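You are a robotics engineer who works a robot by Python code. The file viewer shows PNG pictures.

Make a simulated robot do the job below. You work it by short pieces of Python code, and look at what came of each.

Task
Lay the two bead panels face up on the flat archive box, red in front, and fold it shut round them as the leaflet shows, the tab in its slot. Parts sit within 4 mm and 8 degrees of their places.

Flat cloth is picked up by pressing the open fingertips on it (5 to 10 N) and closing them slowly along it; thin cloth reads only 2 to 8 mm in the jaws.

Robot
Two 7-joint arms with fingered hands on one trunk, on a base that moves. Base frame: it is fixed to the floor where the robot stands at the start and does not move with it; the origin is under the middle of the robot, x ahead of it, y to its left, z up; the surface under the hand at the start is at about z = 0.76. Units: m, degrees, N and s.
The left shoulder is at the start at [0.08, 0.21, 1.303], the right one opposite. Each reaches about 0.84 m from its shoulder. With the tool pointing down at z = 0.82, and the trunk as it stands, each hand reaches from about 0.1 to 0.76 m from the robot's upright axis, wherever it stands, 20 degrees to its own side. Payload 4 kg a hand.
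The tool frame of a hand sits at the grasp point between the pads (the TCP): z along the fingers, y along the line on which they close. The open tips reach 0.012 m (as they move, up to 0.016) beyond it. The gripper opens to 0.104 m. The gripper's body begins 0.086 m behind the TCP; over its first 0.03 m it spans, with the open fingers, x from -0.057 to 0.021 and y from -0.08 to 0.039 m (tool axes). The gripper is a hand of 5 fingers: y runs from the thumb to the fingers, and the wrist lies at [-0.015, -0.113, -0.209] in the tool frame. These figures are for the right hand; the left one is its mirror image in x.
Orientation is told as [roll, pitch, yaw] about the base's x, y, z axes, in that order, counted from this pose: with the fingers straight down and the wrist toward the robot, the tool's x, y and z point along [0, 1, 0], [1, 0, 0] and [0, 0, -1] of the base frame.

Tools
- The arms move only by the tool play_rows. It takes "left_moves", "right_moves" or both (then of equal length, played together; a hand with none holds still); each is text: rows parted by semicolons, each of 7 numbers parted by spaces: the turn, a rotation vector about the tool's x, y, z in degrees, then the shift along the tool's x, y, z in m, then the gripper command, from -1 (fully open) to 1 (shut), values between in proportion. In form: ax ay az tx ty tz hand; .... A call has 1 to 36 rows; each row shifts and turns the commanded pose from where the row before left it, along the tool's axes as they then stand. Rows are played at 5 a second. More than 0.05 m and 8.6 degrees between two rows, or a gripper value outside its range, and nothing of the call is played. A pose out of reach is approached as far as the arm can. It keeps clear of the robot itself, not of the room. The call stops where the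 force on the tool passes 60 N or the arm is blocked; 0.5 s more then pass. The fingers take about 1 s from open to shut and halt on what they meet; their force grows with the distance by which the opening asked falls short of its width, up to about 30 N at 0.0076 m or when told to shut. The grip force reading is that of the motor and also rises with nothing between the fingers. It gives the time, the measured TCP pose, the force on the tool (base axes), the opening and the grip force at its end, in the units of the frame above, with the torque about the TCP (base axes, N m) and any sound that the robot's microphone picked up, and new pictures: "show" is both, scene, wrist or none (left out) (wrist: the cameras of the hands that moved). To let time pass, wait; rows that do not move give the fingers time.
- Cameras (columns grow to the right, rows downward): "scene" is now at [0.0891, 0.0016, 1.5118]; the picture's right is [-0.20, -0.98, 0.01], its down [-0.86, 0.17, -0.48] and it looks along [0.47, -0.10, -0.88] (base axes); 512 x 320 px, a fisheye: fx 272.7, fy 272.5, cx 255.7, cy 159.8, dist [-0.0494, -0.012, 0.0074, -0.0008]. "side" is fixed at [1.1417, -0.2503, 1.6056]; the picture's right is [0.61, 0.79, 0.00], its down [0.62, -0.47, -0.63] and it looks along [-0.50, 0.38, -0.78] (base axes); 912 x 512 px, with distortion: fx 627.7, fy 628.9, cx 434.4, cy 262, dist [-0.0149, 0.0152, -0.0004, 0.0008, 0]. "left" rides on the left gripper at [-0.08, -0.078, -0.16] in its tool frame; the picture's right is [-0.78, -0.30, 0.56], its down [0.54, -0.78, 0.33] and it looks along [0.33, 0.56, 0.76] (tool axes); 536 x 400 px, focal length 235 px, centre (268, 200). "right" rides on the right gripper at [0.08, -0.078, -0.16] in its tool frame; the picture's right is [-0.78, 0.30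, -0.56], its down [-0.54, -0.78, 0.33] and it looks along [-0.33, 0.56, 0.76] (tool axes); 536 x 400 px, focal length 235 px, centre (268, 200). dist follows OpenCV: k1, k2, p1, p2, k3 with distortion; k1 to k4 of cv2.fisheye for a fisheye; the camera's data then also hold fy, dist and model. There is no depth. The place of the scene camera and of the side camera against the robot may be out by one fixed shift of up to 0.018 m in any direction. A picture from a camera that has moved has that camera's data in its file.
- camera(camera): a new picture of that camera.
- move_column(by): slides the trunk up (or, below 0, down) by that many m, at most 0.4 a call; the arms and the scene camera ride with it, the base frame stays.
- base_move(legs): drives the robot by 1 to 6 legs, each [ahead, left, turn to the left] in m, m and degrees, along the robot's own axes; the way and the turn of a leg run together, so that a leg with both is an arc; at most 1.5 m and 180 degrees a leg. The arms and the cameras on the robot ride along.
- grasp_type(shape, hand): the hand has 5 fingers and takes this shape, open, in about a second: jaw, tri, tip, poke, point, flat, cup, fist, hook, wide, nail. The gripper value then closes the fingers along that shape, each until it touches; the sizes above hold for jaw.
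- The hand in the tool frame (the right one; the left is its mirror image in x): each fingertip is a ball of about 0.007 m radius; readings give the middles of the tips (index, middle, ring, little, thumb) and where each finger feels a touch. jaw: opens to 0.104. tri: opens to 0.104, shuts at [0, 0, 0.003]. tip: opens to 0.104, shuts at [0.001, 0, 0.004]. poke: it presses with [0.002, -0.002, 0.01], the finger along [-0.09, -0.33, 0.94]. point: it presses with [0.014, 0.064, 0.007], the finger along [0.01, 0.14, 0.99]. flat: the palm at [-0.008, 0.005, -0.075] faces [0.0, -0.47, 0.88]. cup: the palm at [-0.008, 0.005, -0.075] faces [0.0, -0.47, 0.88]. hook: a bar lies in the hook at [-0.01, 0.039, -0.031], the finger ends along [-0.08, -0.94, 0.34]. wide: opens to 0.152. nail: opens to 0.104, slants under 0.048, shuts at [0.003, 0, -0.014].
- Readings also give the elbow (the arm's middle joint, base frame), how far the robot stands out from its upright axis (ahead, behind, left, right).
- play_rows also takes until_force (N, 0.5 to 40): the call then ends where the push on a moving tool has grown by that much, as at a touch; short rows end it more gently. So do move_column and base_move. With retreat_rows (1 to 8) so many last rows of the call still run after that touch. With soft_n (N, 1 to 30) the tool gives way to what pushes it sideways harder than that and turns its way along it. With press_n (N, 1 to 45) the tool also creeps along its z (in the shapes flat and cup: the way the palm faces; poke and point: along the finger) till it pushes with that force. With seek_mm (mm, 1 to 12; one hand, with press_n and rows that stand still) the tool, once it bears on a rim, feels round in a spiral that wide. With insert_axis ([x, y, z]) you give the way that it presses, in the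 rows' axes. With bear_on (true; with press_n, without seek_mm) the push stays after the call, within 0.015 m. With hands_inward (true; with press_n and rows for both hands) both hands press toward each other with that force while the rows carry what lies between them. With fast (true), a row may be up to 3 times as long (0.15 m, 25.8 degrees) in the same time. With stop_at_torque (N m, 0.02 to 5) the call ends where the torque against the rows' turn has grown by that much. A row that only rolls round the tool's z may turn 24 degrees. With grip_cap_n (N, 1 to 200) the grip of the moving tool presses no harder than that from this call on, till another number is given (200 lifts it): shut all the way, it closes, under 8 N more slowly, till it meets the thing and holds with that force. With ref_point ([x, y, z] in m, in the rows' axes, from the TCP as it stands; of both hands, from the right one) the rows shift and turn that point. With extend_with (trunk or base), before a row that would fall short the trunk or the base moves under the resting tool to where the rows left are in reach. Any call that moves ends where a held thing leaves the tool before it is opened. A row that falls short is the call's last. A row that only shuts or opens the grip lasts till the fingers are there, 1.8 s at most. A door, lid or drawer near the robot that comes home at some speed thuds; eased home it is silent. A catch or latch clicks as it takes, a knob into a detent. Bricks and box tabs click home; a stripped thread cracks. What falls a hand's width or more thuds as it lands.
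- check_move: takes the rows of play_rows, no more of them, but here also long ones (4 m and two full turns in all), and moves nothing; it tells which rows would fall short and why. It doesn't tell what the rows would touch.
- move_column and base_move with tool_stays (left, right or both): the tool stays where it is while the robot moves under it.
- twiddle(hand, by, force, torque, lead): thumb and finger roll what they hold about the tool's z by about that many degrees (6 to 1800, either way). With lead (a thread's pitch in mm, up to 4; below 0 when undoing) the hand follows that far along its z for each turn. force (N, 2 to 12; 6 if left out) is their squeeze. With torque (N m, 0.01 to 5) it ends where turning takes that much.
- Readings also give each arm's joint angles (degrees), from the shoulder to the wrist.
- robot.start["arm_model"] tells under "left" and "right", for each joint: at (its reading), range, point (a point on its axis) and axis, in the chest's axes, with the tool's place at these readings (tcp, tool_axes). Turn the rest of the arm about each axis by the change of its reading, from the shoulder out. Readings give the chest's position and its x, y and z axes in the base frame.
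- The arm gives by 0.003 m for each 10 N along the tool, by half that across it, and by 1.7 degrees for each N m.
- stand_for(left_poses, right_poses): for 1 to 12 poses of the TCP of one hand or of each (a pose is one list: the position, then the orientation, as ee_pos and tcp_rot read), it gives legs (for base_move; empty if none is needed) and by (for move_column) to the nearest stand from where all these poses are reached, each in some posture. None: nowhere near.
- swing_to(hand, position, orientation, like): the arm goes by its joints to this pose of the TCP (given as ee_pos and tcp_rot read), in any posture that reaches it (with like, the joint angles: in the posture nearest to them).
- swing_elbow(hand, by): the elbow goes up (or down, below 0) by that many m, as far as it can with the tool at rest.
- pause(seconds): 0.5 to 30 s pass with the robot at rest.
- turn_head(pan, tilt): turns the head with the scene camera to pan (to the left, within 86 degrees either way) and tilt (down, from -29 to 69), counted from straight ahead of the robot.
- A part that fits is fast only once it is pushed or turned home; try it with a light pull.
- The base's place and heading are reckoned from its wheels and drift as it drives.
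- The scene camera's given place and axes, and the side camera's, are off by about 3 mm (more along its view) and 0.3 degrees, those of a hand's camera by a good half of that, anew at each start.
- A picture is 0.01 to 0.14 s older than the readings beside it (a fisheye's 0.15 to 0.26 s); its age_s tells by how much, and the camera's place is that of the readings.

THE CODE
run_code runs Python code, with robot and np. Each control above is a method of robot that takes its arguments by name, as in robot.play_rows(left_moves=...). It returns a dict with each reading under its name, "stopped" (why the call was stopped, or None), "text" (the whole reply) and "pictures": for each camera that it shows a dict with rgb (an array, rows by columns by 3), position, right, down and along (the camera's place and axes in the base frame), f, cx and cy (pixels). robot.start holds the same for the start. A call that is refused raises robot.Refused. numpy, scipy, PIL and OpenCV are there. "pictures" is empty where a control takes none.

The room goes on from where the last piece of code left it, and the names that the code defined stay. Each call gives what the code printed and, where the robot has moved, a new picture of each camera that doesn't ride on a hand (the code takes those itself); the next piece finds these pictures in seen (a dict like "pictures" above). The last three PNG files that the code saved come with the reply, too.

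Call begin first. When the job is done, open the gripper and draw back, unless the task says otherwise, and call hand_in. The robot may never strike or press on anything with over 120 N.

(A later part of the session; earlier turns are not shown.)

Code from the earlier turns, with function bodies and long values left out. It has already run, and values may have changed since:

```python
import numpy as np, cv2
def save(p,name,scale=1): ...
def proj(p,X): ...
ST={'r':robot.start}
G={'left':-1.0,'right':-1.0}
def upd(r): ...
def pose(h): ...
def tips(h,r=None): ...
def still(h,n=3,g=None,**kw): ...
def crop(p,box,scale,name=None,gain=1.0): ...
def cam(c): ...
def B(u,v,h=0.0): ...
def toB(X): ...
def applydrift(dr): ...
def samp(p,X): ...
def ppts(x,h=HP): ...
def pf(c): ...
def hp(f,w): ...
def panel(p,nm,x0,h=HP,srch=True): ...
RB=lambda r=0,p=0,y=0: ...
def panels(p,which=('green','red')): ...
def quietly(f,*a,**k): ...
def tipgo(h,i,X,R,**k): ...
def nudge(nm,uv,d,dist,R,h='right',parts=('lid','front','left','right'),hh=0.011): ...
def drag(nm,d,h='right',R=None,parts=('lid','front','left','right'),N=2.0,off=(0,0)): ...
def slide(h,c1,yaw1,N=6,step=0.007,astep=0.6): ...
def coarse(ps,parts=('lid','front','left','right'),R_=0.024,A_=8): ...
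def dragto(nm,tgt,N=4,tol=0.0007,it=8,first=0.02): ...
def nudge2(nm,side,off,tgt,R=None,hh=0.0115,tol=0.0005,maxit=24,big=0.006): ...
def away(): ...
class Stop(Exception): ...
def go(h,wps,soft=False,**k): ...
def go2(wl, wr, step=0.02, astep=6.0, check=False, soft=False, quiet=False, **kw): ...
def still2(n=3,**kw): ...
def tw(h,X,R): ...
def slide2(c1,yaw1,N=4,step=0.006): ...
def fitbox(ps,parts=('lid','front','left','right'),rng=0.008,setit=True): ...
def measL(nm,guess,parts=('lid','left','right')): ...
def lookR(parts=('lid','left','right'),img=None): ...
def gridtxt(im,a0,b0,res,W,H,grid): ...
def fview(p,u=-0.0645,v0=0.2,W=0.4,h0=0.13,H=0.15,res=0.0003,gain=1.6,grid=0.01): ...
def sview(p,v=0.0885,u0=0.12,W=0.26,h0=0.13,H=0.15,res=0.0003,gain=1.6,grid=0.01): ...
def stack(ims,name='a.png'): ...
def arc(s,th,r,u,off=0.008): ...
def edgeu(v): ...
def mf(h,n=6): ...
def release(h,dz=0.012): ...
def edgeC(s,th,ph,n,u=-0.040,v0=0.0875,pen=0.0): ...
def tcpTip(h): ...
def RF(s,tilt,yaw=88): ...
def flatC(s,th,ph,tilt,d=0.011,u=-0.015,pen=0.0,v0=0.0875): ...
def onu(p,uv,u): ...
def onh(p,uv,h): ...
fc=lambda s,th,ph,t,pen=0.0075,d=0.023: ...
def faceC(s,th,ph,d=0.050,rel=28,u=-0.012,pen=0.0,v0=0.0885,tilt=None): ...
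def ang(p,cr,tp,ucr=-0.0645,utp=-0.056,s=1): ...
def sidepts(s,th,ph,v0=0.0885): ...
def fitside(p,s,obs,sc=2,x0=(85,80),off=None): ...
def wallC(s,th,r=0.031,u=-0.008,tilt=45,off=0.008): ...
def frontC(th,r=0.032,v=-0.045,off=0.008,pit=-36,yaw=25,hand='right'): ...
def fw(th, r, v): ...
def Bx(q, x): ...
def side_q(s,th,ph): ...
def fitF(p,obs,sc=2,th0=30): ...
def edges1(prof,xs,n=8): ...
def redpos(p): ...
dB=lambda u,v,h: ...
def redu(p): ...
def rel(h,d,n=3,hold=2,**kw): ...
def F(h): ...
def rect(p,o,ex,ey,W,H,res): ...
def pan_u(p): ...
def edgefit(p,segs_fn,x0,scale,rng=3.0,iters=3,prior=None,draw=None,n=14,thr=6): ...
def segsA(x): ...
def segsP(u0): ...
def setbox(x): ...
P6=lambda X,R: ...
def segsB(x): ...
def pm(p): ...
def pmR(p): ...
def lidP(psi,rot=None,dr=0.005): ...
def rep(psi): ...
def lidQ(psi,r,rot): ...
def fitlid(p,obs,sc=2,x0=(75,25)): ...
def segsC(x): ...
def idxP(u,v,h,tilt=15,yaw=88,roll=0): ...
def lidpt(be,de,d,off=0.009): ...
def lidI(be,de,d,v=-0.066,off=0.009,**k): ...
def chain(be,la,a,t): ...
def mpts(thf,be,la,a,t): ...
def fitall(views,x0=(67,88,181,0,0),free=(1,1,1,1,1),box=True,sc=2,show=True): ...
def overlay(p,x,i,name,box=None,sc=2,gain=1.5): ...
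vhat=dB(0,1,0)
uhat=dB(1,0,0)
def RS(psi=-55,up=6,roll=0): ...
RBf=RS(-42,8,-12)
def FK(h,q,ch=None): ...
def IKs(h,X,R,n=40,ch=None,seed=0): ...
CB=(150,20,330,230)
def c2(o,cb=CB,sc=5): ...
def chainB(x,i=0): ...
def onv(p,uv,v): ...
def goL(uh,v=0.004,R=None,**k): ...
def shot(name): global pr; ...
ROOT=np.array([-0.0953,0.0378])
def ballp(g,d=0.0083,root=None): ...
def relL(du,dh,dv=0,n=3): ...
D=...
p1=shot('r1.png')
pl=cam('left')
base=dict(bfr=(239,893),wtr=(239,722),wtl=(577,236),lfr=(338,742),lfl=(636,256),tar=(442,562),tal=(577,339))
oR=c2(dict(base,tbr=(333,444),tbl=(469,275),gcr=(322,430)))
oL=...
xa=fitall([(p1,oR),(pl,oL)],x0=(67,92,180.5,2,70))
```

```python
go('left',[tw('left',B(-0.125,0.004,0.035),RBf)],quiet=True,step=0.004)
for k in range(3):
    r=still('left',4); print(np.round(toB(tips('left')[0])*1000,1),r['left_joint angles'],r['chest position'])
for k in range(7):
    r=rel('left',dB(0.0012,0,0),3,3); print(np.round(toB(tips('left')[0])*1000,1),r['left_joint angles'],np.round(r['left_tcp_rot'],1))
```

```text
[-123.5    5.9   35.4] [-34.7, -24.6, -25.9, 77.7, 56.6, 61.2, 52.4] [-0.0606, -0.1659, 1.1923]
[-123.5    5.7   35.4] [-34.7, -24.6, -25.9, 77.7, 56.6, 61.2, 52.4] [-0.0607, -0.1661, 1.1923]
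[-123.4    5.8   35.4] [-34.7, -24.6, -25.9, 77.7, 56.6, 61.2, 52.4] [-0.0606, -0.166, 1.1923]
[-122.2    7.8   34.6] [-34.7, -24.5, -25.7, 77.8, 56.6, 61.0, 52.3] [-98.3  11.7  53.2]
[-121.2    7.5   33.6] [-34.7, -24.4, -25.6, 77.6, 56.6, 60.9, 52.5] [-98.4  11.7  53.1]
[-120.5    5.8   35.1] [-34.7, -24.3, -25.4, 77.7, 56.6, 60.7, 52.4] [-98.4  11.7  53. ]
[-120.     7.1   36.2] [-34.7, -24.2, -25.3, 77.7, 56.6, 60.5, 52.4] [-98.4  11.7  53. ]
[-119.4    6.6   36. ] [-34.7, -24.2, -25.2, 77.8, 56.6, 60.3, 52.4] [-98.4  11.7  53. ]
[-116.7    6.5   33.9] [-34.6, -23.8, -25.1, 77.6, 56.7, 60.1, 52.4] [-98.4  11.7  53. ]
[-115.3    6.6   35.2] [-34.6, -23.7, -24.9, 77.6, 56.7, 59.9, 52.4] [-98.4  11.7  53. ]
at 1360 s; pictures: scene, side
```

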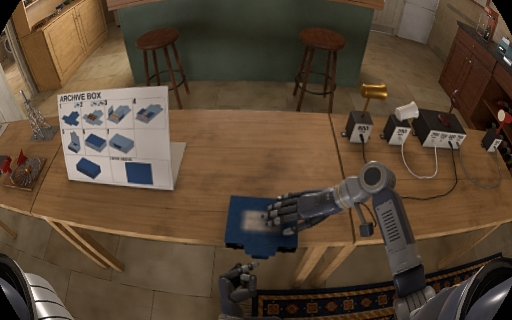

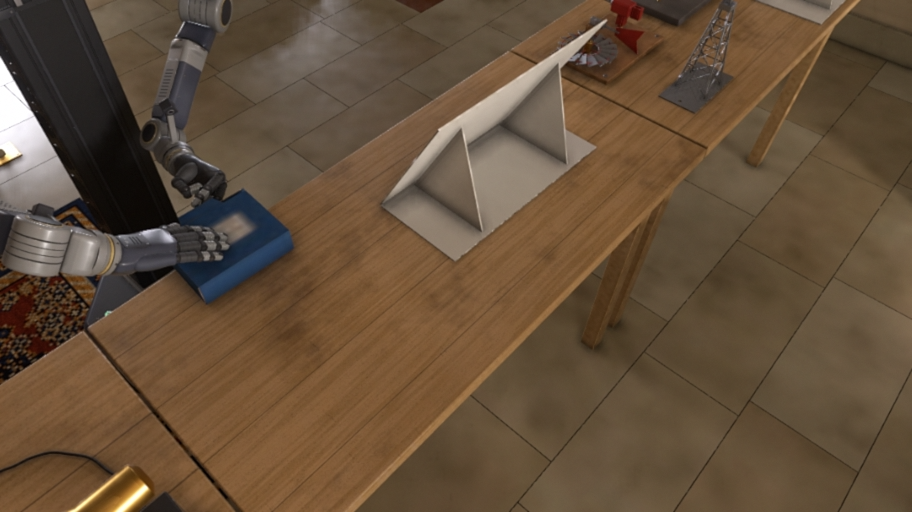

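```python
go('left',[tw('left',B(-0.15,0.05,0.05),RBf)],quiet=True,step=0.008)
THB=np.array([0.0,-0.033,0.002])
def thP(u,v,h,R): return B(u,v,h)-R@THB,R
for pit,yaw in [(-65,-45),(-70,-35),(-65,-60),(-75,-50)]:
    Rq=RB(0,pit,yaw); print(pit,yaw,end=' ')
    go('left',[thP(-0.15,0.04,0.035,Rq),thP(-0.11,0.0,0.033,Rq),thP(-0.095,0.0,0.038,Rq)],check=True)
    print('   ',[s[:2] for s in IKs('left',*thP(-0.1,0,0.035,Rq),n=6)])
print(ST['r']['left_joint angles'])
```

```text
-65 -45 every row is in reach
left fingertips at the last pose, as now bent (base frame): [[0.285, -0.137, 0.83], [0.255, -0.1, 0.847], [0.258, -0.082, 0.847], [0.26, -0.067, 0.849], [0.25, -0.115, 0.845]]
    [(38, [-27.0, -28.0, 3.0, 91.0, -35.0, 47.0, 32.0]), (33, [31.0, -33.0, -18.0, 91.0, 106.0, -70.0, -129.0])]
-70 -35 every row is in reach
left fingertips at the last pose, as now bent (base frame): [[0.284, -0.134, 0.831], [0.247, -0.101, 0.844], [0.247, -0.083, 0.844], [0.246, -0.068, 0.844], [0.245, -0.117, 0.843]]
    [(37, [-33.0, -29.0, -2.0, 87.0, -7.0, 49.0, 4.0]), (27, [41.0, -39.0, -21.0, 87.0, 111.0, -75.0, -140.0])]
-65 -60 every row is in reach
left fingertips at the last pose, as now bent (base frame): [[0.282, -0.14, 0.83], [0.262, -0.095, 0.847], [0.27, -0.079, 0.847], [0.276, -0.065, 0.848], [0.254, -0.109, 0.845]]
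    [(44, [-37.0, -22.0, 19.0, 87.0, -51.0, 59.0, 52.0]), (1, [72.0, 45.0, -146.0, 87.0, 28.0, 50.0, 1.0]), (40, [14.0, -21.0, -10.0, 87.0, 106.0, -75.0, -119.0])]
-75 -50 every row is in reach
left fingertips at the last pose, as now bent (base frame): [[0.28, -0.134, 0.832], [0.251, -0.093, 0.84], [0.256, -0.075, 0.84], [0.26, -0.061, 0.839], [0.246, -0.108, 0.84]]
    [(43, [-36.0, -23.0, 11.0, 80.0, -28.0, 63.0, 29.0]), (32, [32.0, -26.0, -19.0, 80.0, 113.0, -83.0, -132.0])]
[-37.7, -34.7, -19.7, 85.9, 52.4, 59.6, 55.9]
at 1362 s; pictures: scene, side
```

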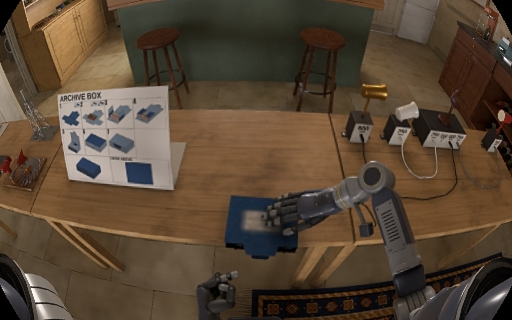

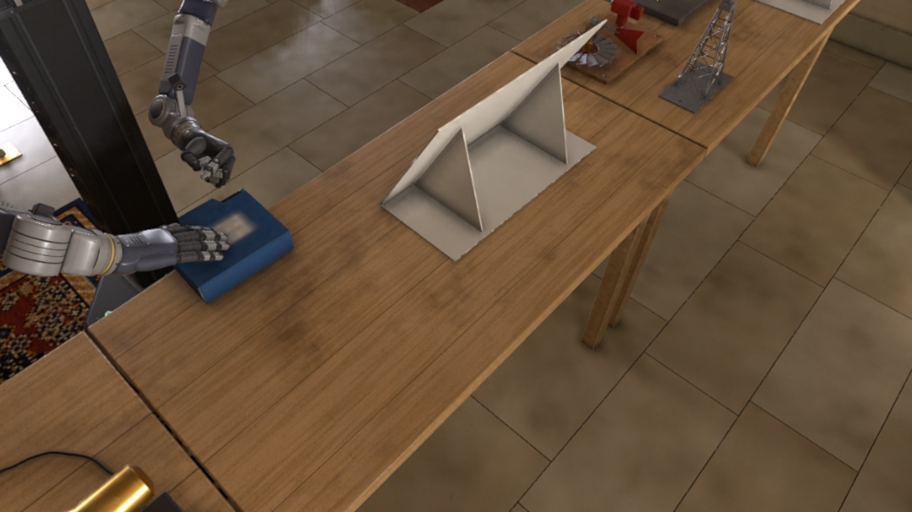

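```python
RT=RB(0,-62,-32)
go('left',[tw('left',B(-0.175,0.06,0.06),RBf)],quiet=True)
r=upd(robot.grasp_type(shape='tip',hand='left')); G['left']=1-2*0.05/0.104
r=still('left',5,grip_cap_n=30); print(r['left_fingertips'],r['left_width'])
THB=np.array(r['left_fingertips'][4])
wl=[thP(-0.16,0.04,0.035,RT),thP(-0.122,0.0,0.034,RT)]
go('left',wl+[thP(-0.095,0,0.038,RT)],check=True)
go('left',wl,quiet=True,step=0.008,astep=5,until_force=3); r=still('left',4)
print(r['left_joint angles'],[np.round(toB(t)*1000,1) for t in tips('left')],r['right_mean force'])
p1=shot('r1.png'); pl=cam('left'); save(pl,'l.png',2)
```

```text
[[-0.0002, 0.0318, 0.0043], [0.0085, -0.0038, -0.047], [0.0247, -0.0073, -0.055], [0.0376, -0.0085, -0.0616], [-0.0006, -0.0329, 0.0026]] 0.0492
every row is in reach
left fingertips at the last pose, as now bent (base frame): [[0.303, -0.138, 0.855], [0.25, -0.103, 0.848], [0.249, -0.085, 0.849], [0.248, -0.071, 0.851], [0.274, -0.124, 0.798]]
[-38.8, -32.4, -5.3, 94.6, 10.2, 36.5, -12.9] [array([-94.2, -14.3,  90.8]), array([-142.2,   26. ,   83.7]), array([-141. ,   44.3,   84.5]), array([-139.6,   58.6,   86.6]), array([-121.7,    2.4,   34.6])] [-0.13, -0.08, 6.63]
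at 1374 s; pictures: scene, side, r1.png, l.png
```

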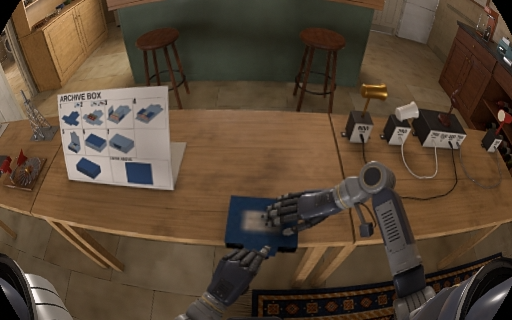

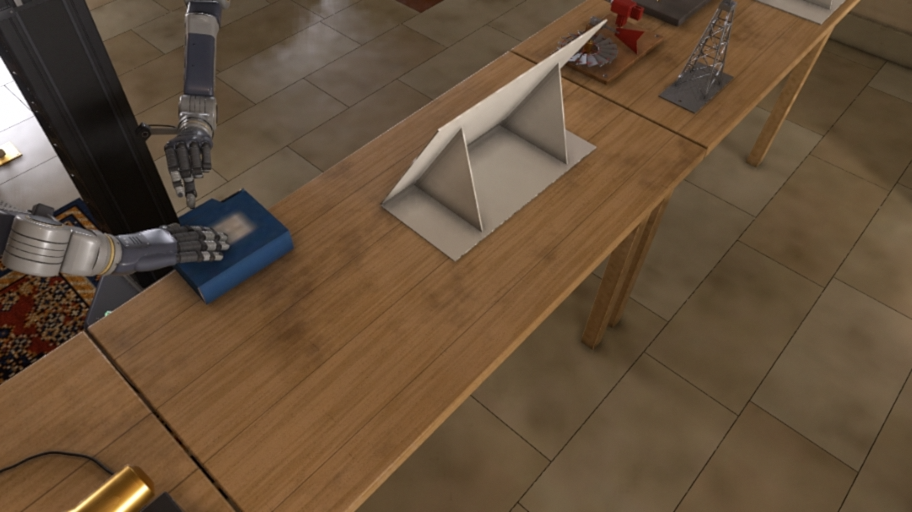

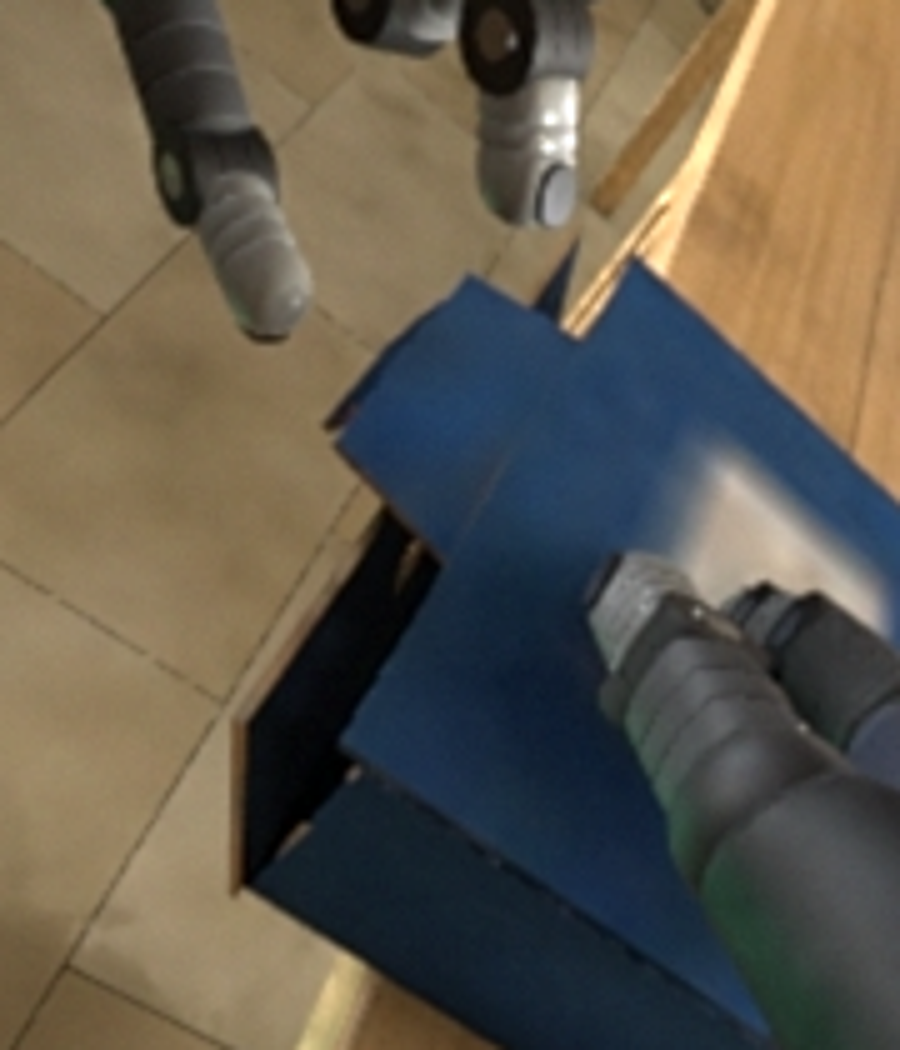

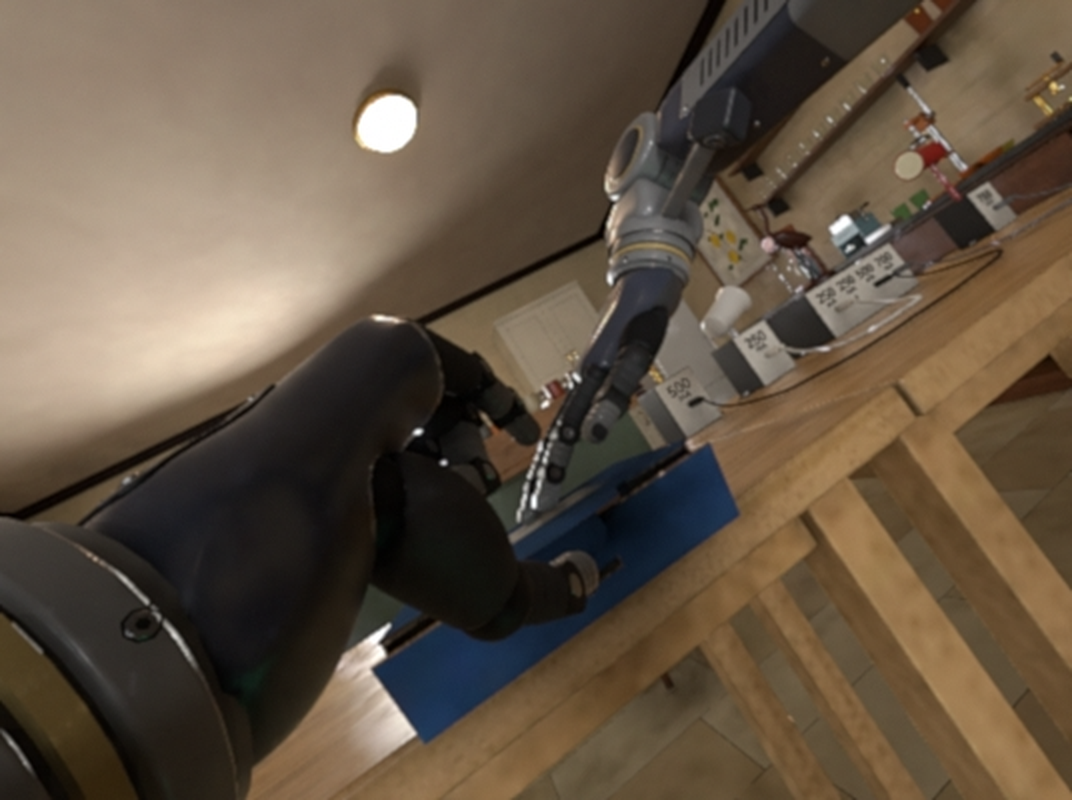

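```python
def thumb(): return toB(tips('left')[4])
def seen_at(p,px,v): return onv(p,np.array(c2(dict(a=px))['a'])/2,v)
print(seen_at(p1,(272,298),0.0012),np.round(thumb()*1000,1),(np.array(proj(p1,tips('left')[4])).ravel()-CB[:2])*5+2)
HG=np.array([-0.0698,0.0463])
qref=np.array(ST['r']['left_joint angles']); fk0=FK('left',qref); t0=np.array([-0.122,0.0012,0.0343])
def thumbFK():
    X,R,_=FK('left',ST['r']['left_joint angles']); tp=np.array(ST['r']['left_fingertips'][4])
    return t0+toB(X+R@tp)-toB(fk0[0]+fk0[1]@THB)
def relT(du,dh,dv=0,n=3,**k):
    r=rel('left',dB(du,dv,dh),n,3,**k); q=thumbFK(); w=np.array([q[0],q[2]])-HG
    print('fk',np.round(q*1000,1),'read',np.round(thumb()*1000,1),'Dc %.1f ang %.0f'%(1000*np.hypot(*w),np.degrees(np.arctan2(-w[1],-w[0]))),'F',np.round([F('left')@uhat,F('left')@vhat,F('left')[2]],1),'Fr',np.round(r['right_mean force'],1),(r.get('left_touch') or [None]*5)[4],r['left_fingertips'][4]); return q
q=relT(0.012,0.0014,n=6)
q=relT(-0.1065-q[0],0.0362-q[2]); p1=shot('r1.png')
q=relT(0.003,0.0006); p2=shot('r2.png')
```

```text
[-120.1   34.9] [-121.7    2.4   34.6] [266.8767 290.102 ]
fk [-109.7    0.6   35.9] read [-109.2    2.1   35.3] Dc 41.2 ang 15 F [ 0.4 -0.3  0.2] Fr [-0.3  0.4  6. ] None [-0.0006, -0.0329, 0.0026]
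fk [-106.3    0.9   36.7] read [-107.6    1.8   35.5] Dc 37.7 ang 15 F [ 0.4 -0.1 -0.1] Fr [-0.  -0.4  6.6] None [-0.0006, -0.0329, 0.0026]
fk [-103.6    1.2   37.3] read [-103.     1.5   37. ] Dc 34.9 ang 15 F [-0.3 -0.2 -0. ] Fr [ 0.1 -0.2  6. ] [0.0039, -0.0323, 0.0096] [-0.0006, -0.0329, 0.0026]
at 1379 s; pictures: scene, side, r1.png, r2.png
```

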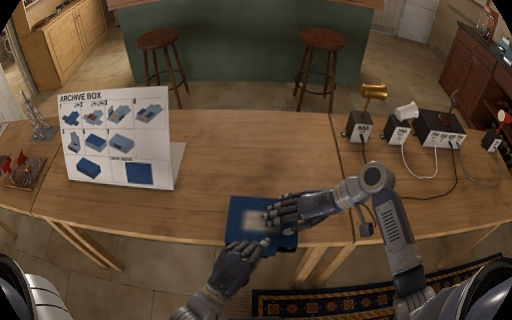

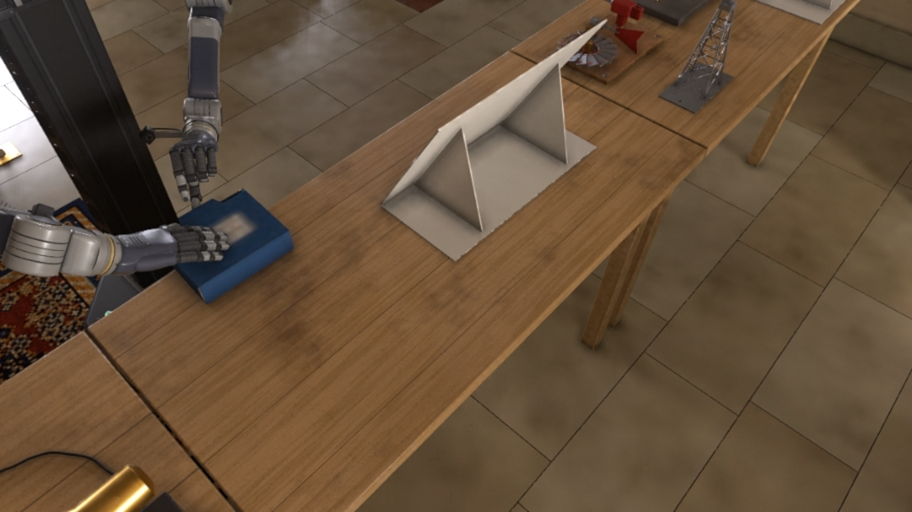

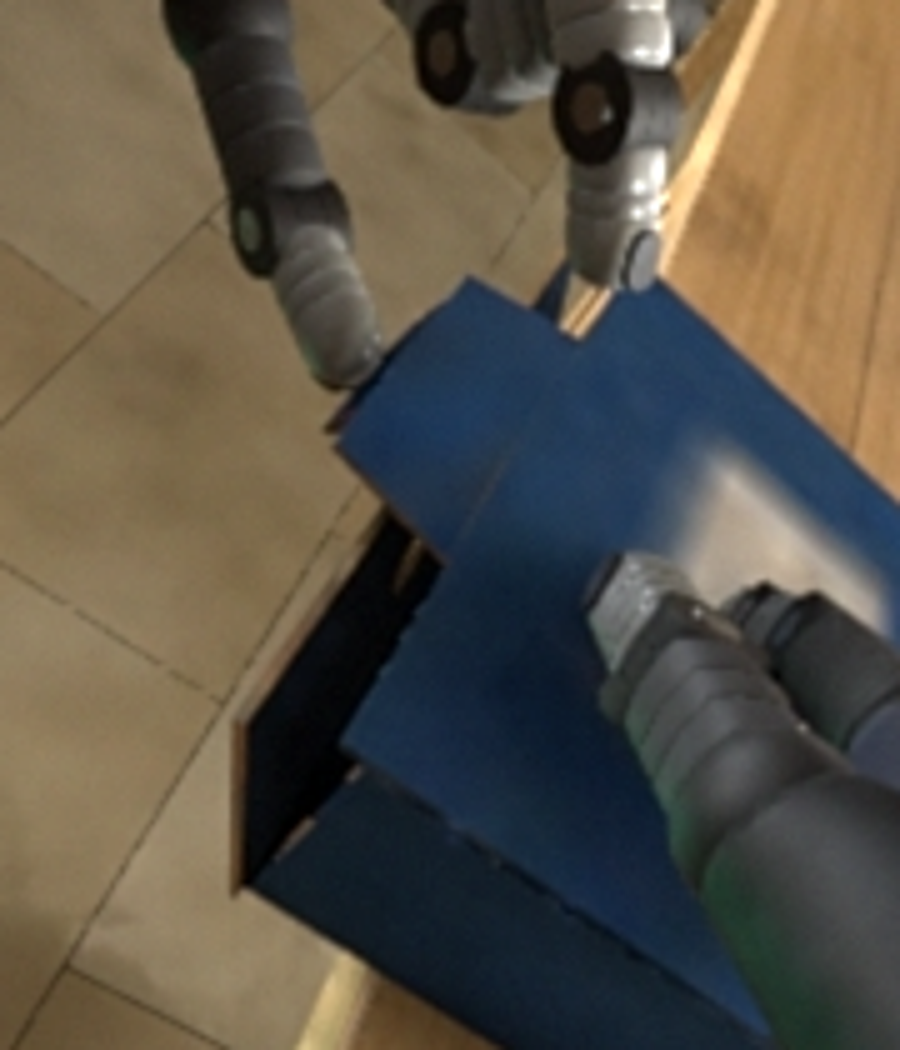

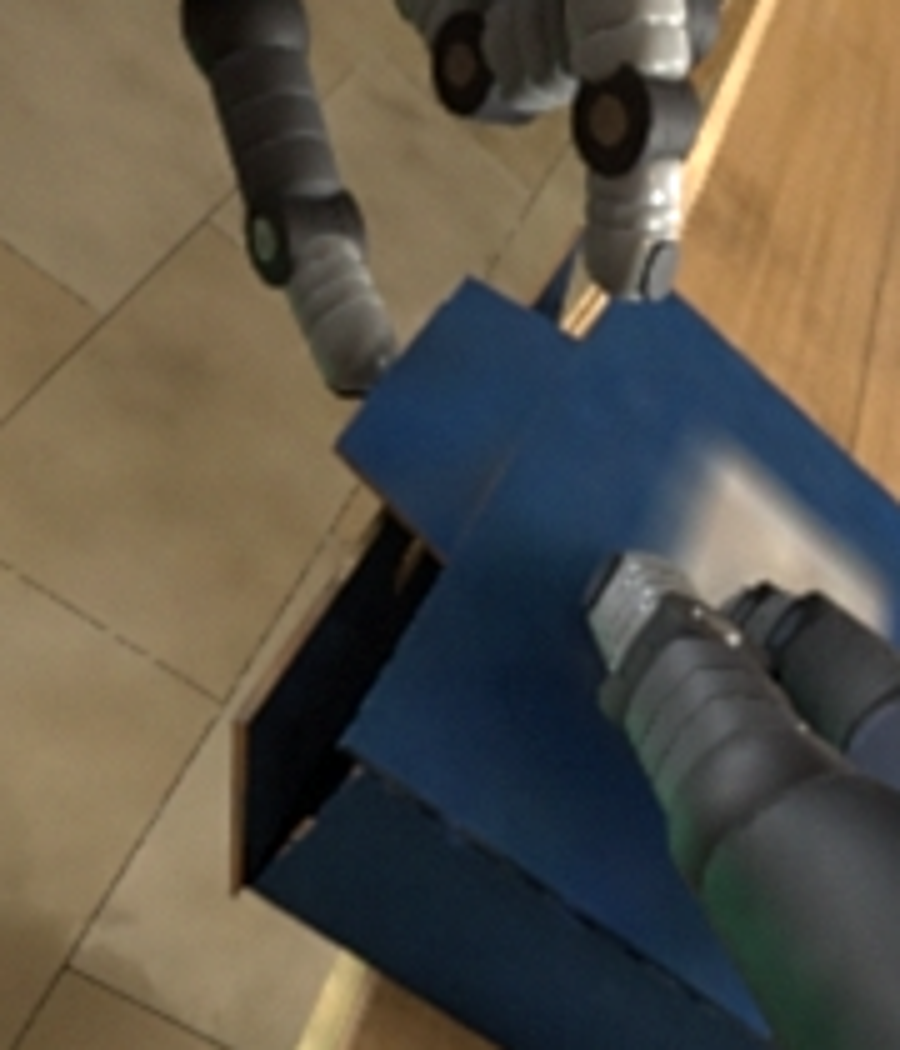

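```python
for k in range(4):
    q=relT(0.0015,0.0005)
    if np.linalg.norm(F('left'))>4.5: break
p1=shot('r1.png'); pl=cam('left'); crop(pl,(250,220,350,320),8,'l.png',gain=2.2)
```

```text
fk [-102.3    1.1   37.4] read [-102.9    2.    36.6] Dc 33.7 ang 15 F [-1.1 -0.2 -0.6] Fr [ 0.4 -0.2  6.4] [0.0039, -0.029, 0.0075] [-0.0006, -0.0329, 0.0026]
fk [-100.8    1.1   37.8] read [-101.5    1.9   36. ] Dc 32.1 ang 15 F [-1.6  0.4 -0.7] Fr [0.4 0.8 5.3] [0.0029, -0.0288, 0.007] [-0.0006, -0.0329, 0.0026]
fk [-99.7   1.2  38. ] read [-100.     2.6   37.8] Dc 31.1 ang 15 F [-2.  -0.1 -0.6] Fr [0.8 0.7 5.9] [0.0031, -0.0285, 0.0063] [-0.0006, -0.0329, 0.0026]
fk [-98.2   1.4  38. ] read [-98.7   2.6  37.7] Dc 29.6 ang 16 F [-2.6  0.1 -1. ] Fr [1.5 1.  5.7] [0.0025, -0.0279, 0.006] [-0.0006, -0.0329, 0.0026]
at 1385 s; pictures: scene, side, r1.png, l.png
```

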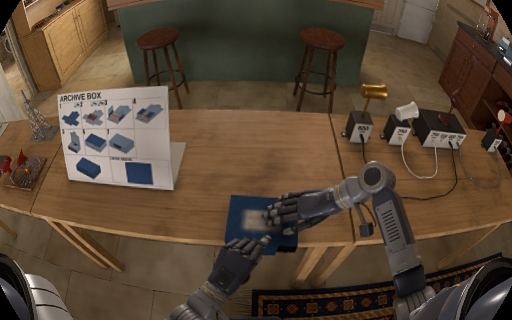

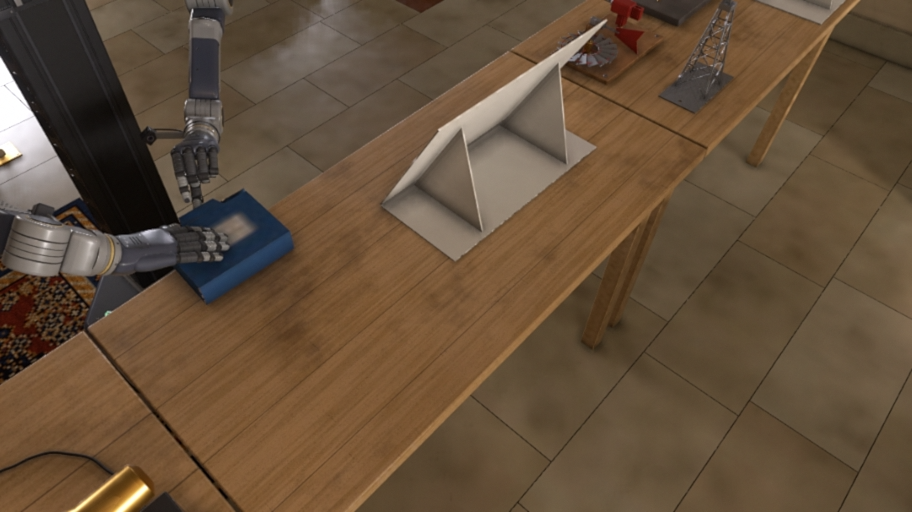

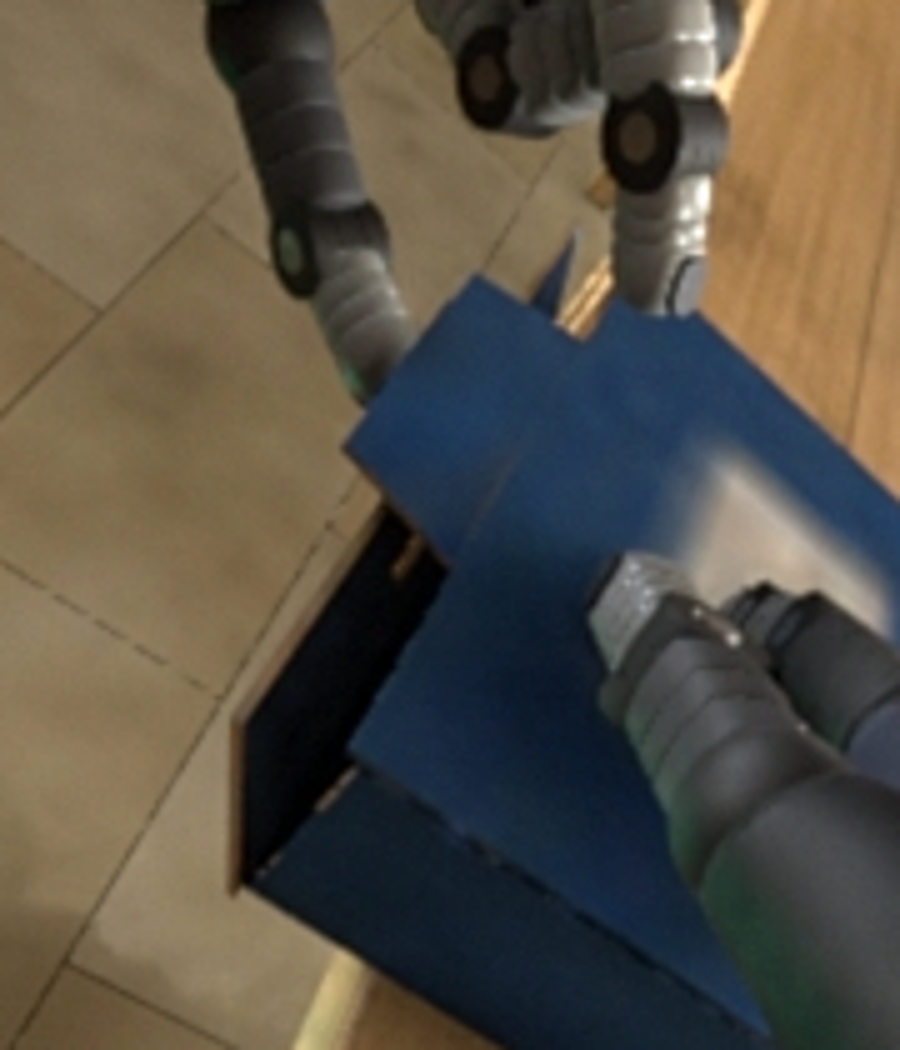

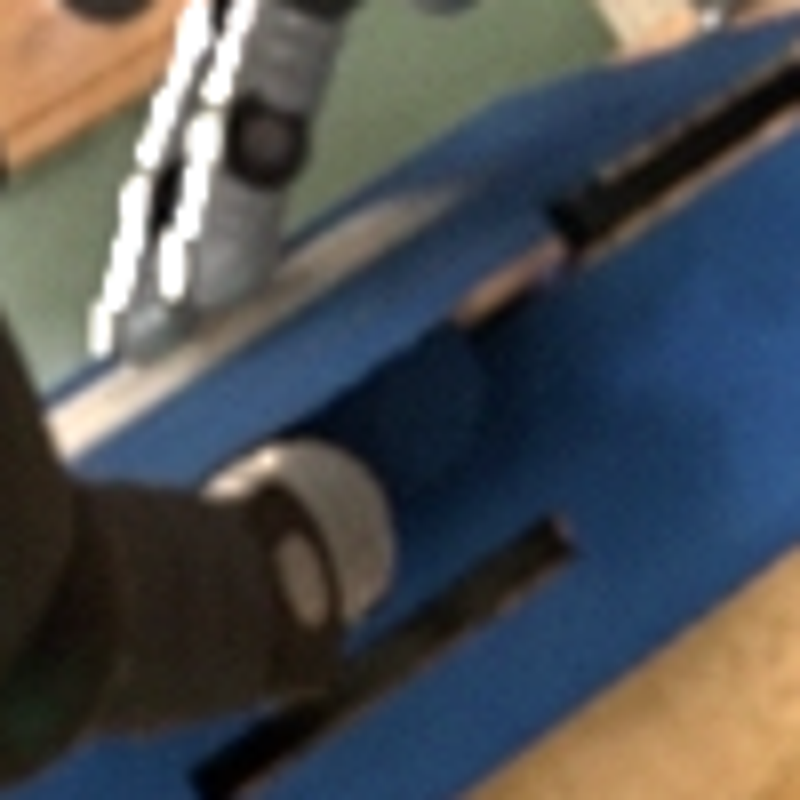

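```python
q=relT(-0.012,-0.003,n=6); q=relT(-0.008,-0.008,n=4)
p1=shot('r1.png'); pl=cam('left'); crop(pl,(250,220,350,320),8,'l.png',gain=2.2)
```

```text
fk [-109.6    0.8   35.4] read [-108.9    2.5   34.5] Dc 41.2 ang 15 F [0.1 0.1 0.2] Fr [ 1.  -0.2  6. ] None [-0.0006, -0.0329, 0.0026]
fk [-117.5    1.9   27.2] read [-117.7    2.6   25.9] Dc 51.4 ang 22 F [-0.2 -0.4 -0.1] Fr [1.5 0.3 6. ] None [-0.0006, -0.0329, 0.0026]
at 1388 s; pictures: scene, side, r1.png, l.png
```

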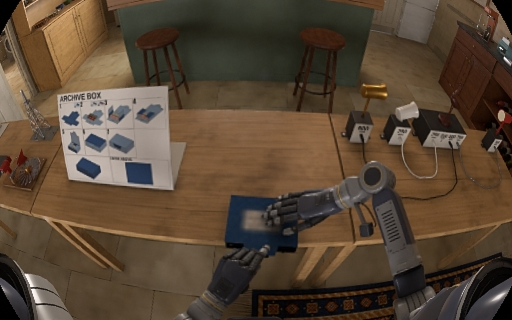

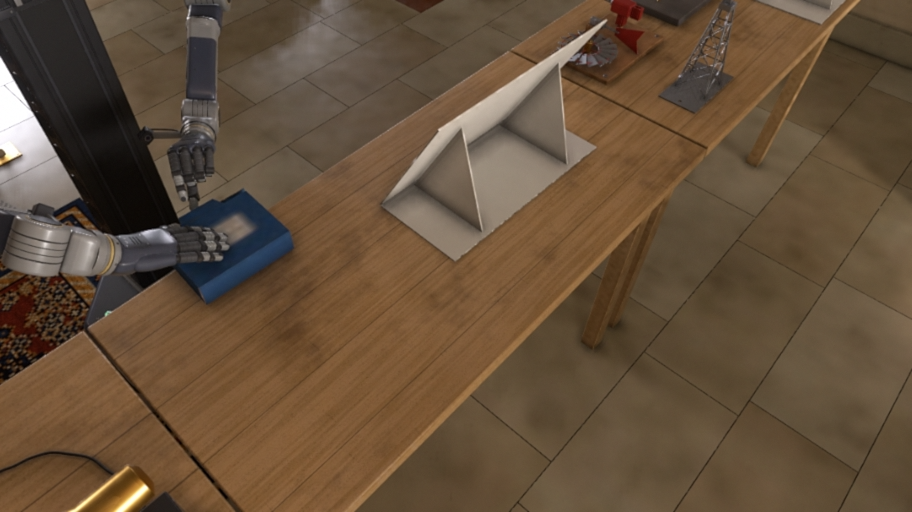

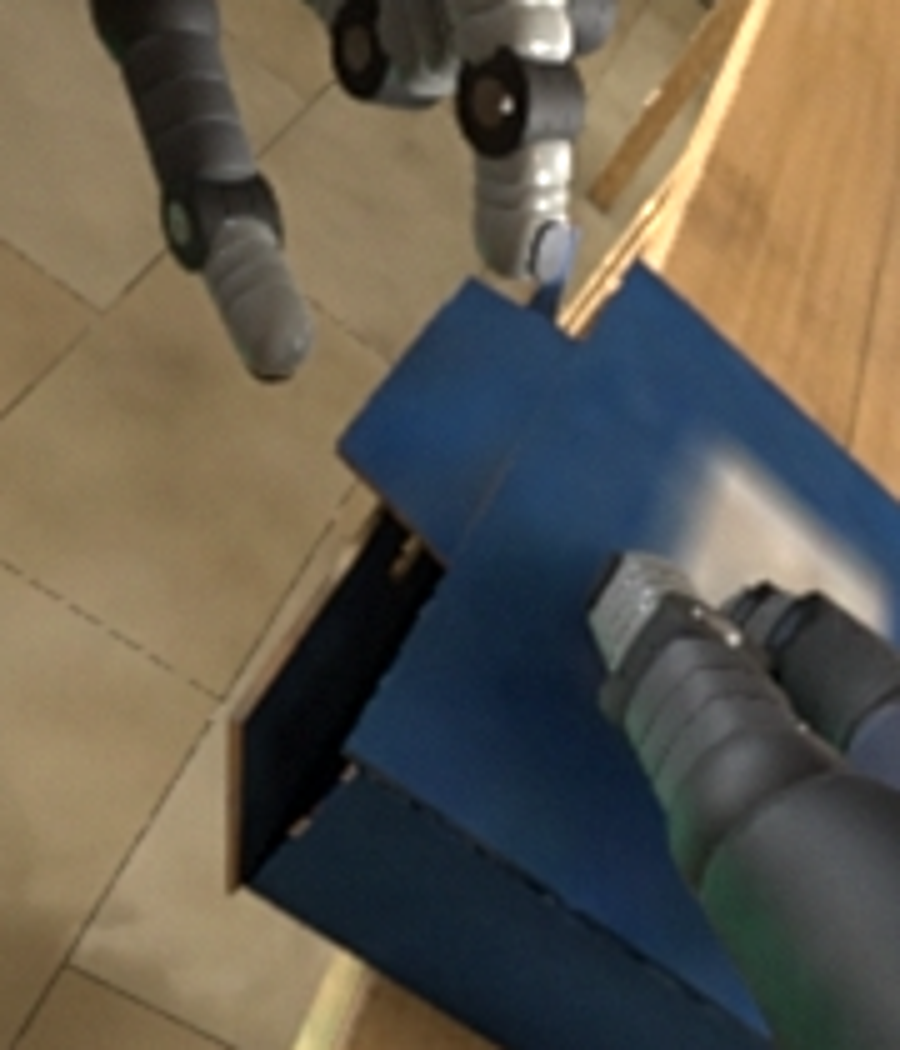

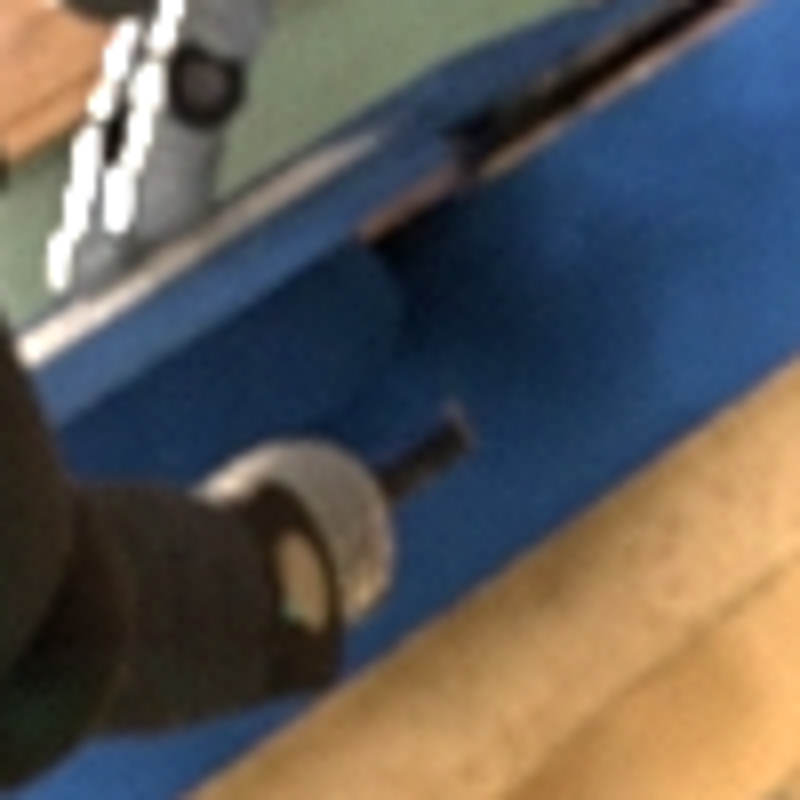

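```python
def gest():
    r=ST['r']; t=(r.get('left_touch') or [None]*5)[4]
    if t is None: return None
    o=pose('left')[1]@(np.array(t)-np.array(r['left_fingertips'][4])); f=F('left')
    print('    g by touch %.0f, by force %.0f'%(90+np.degrees(np.arctan2(o[2],o@uhat)),90+np.degrees(np.arctan2(-f[2],-f@uhat))),np.round([o@uhat*1000,o[2]*1000],1))
q=relT(-0.108-q[0],0.0343-q[2],n=5)
q=relT(-0.102-q[0],0.0347-q[2],n=4); gest()
for k in range(5):
    q=relT(0.0017,0.0003); gest()
    if np.linalg.norm(F('left'))>4.0 or q[0]>-0.0948: break
p1=shot('r1.png'); pl=cam('left'); crop(pl,(250,220,350,320),8,'l.png',gain=2.2)
```

```text
fk [-107.8    1.    34.7] read [-107.6    2.1   35.3] Dc 39.7 ang 17 F [-0.1  0.2  0.2] Fr [0.9 0.2 5.5] None [-0.0006, -0.0329, 0.0026]
fk [-102.7    1.5   34.4] read [-101.4    1.9   35.3] Dc 35.0 ang 20 F [-0.6 -0.2  0.2] Fr [ 0.6 -0.9  6.7] [0.0047, -0.0294, 0.0084] [-0.0006, -0.0329, 0.0026]
    g by touch 92, by force 73 [8.5 0.3]
fk [-98.7   1.6  34.6] read [-98.9   2.   33.7] Dc 31.2 ang 22 F [-0.6 -0.  -0.4] Fr [ 0.8 -0.   3.4] [0.004, -0.0283, 0.0084] [0.0011, -0.0321, 0.0043]
    g by touch 103, by force 122 [6.1 1.4]
fk [-99.4   1.5  35.1] read [-100.1    1.9   34.5] Dc 31.6 ang 21 F [-0.9  0.4 -0.6] Fr [ 0.3 -1.7  6.8] [0.0039, -0.0292, 0.0074] [-0.0007, -0.0334, 0.0024]
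    g by touch 100, by force 125 [7.9 1.3]
fk [-97.7   1.6  35.4] read [-98.6   2.   34.4] Dc 30.0 ang 21 F [-1.6  0.2 -0.6] Fr [ 1.  -0.6  6.2] [0.0026, -0.0283, 0.006] [-0.0007, -0.0334, 0.0024]
    g by touch 113, by force 110 [6.5 2.8]
fk [-96.2   1.3  35.8] read [-96.6   2.5  35.7] Dc 28.4 ang 22 F [-2.7 -0.2 -1.1] Fr [1.2 0.3 6.7] [0.003, -0.0279, 0.0055] [-0.0007, -0.0334, 0.0024]
    g by touch 117, by force 112 [6.5 3.4]
fk [-94.3   1.4  35.6] read [-94.3   1.5  34.9] Dc 26.7 ang 24 F [-2.8  0.1 -0.8] Fr [1.6 1.2 6.4] [0.0022, -0.0272, 0.0042] [-0.0007, -0.0334, 0.0024]
    g by touch 130, by force 107 [5.4 4.6]
at 1399 s; pictures: scene, side, r1.png, l.png
```

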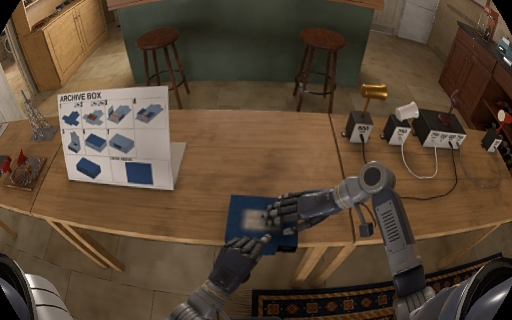

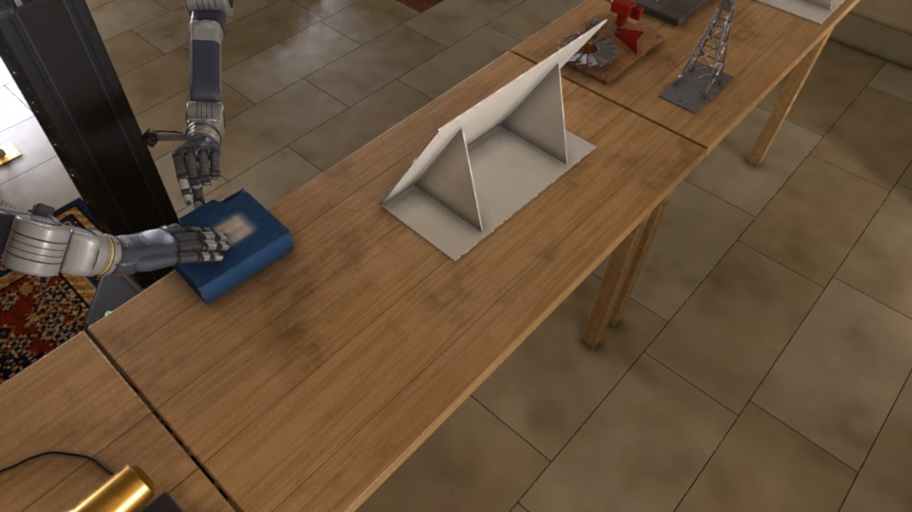

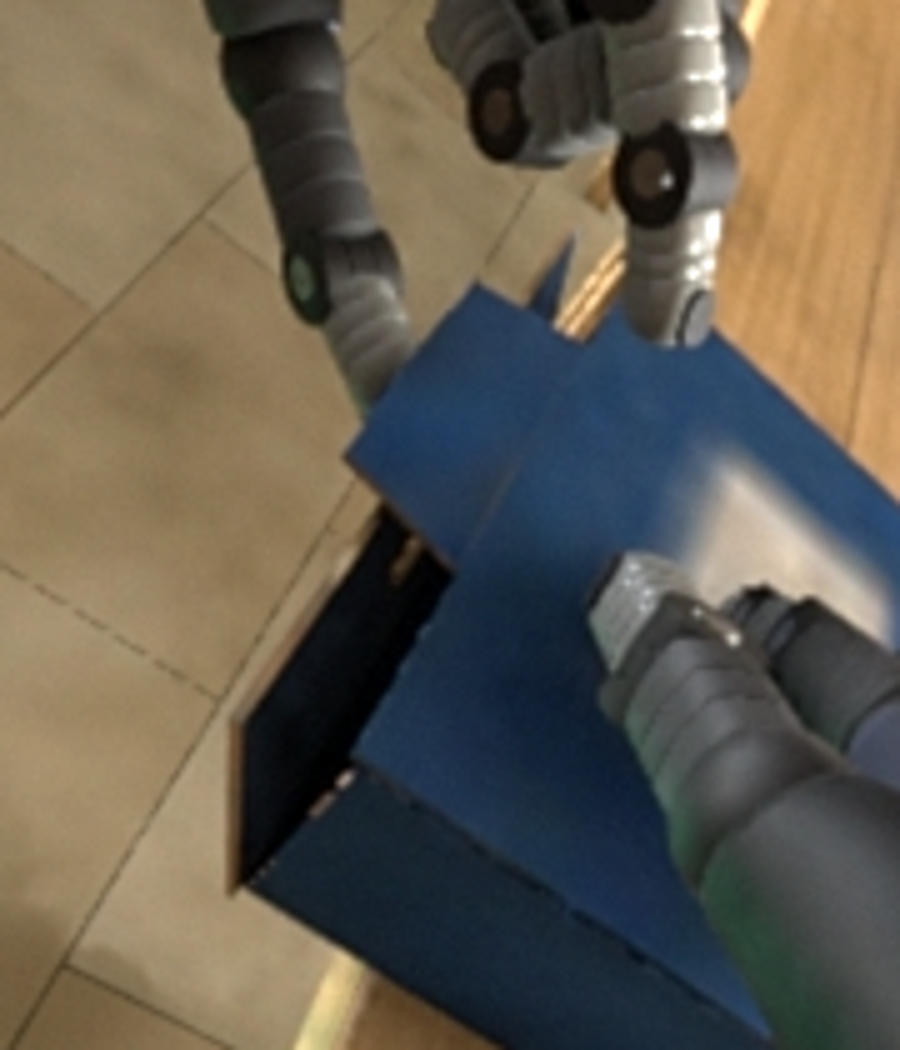

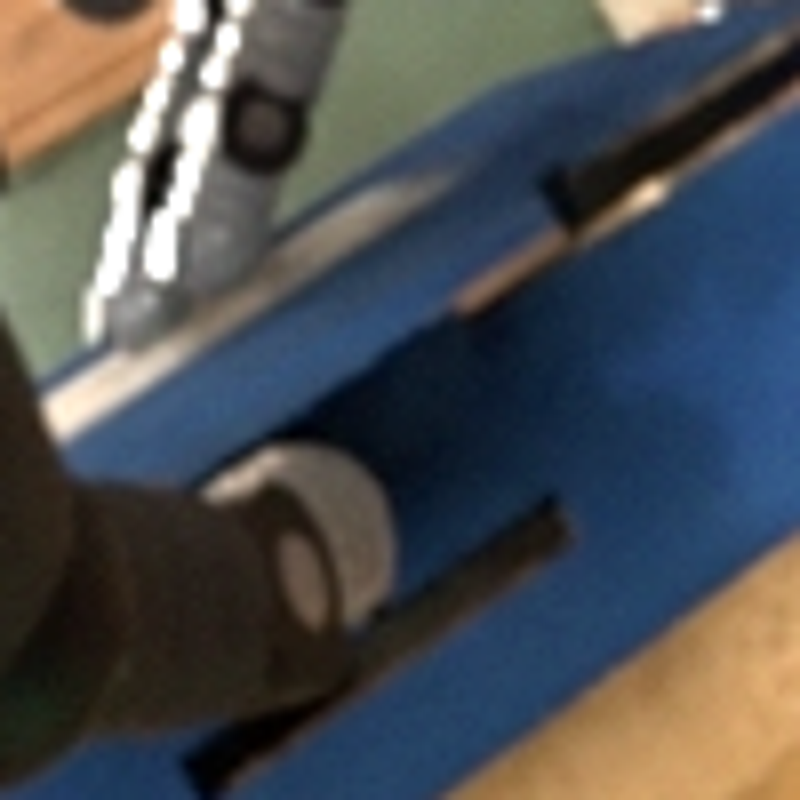

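```python
q=relT(0.0011,0.0005); gest()
q=relT(-0.012,-0.003,n=6); q=relT(-0.03,0.0,n=6)
p1=shot('r1.png')
RV=RB(0,-62,-85)
wl=[(B(-0.13,0.06,0.065),RB(0,-62,-50)),(B(-0.10,0.085,0.068),RB(0,-62,-72)),(B(-0.075,0.10,0.085),RB(0,-60,-85))]
go('left',wl,check=True)
X,R=wl[-1]; print('cam',toB(X+R@np.array([-0.08,-0.078,-0.16])))
```

```text
fk [-92.6   1.7  34.3] read [-92.3   2.6  32.4] Dc 25.8 ang 28 F [-2.1 -0.3 -1.2] Fr [1.5 1.5 6.2] [0.0025, -0.0275, 0.0032] [-0.0002, -0.0345, 0.0036]
    g by touch 148, by force 119 [4.  6.4]
fk [-104.1    1.3   33.4] read [-104.4    1.6   33.9] Dc 36.6 ang 21 F [-0.2 -0.2 -0.1] Fr [1.  0.8 6.7] None [-0.0003, -0.0326, 0.0024]
fk [-135.4    0.3   35. ] read [-134.3    2.2   35.4] Dc 66.5 ang 10 F [-0.2  0.   0.1] Fr [ 1.  -0.1  6.1] None [-0.0003, -0.0326, 0.0024]
every row is in reach
left fingertips at the last pose, as now bent (base frame): [[0.285, -0.044, 0.87], [0.281, 0.018, 0.864], [0.295, 0.031, 0.866], [0.306, 0.039, 0.868], [0.278, -0.012, 0.814]]
cam [-0.1702  0.2699  0.0975]
at 1405 s; pictures: scene, side, r1.png
```

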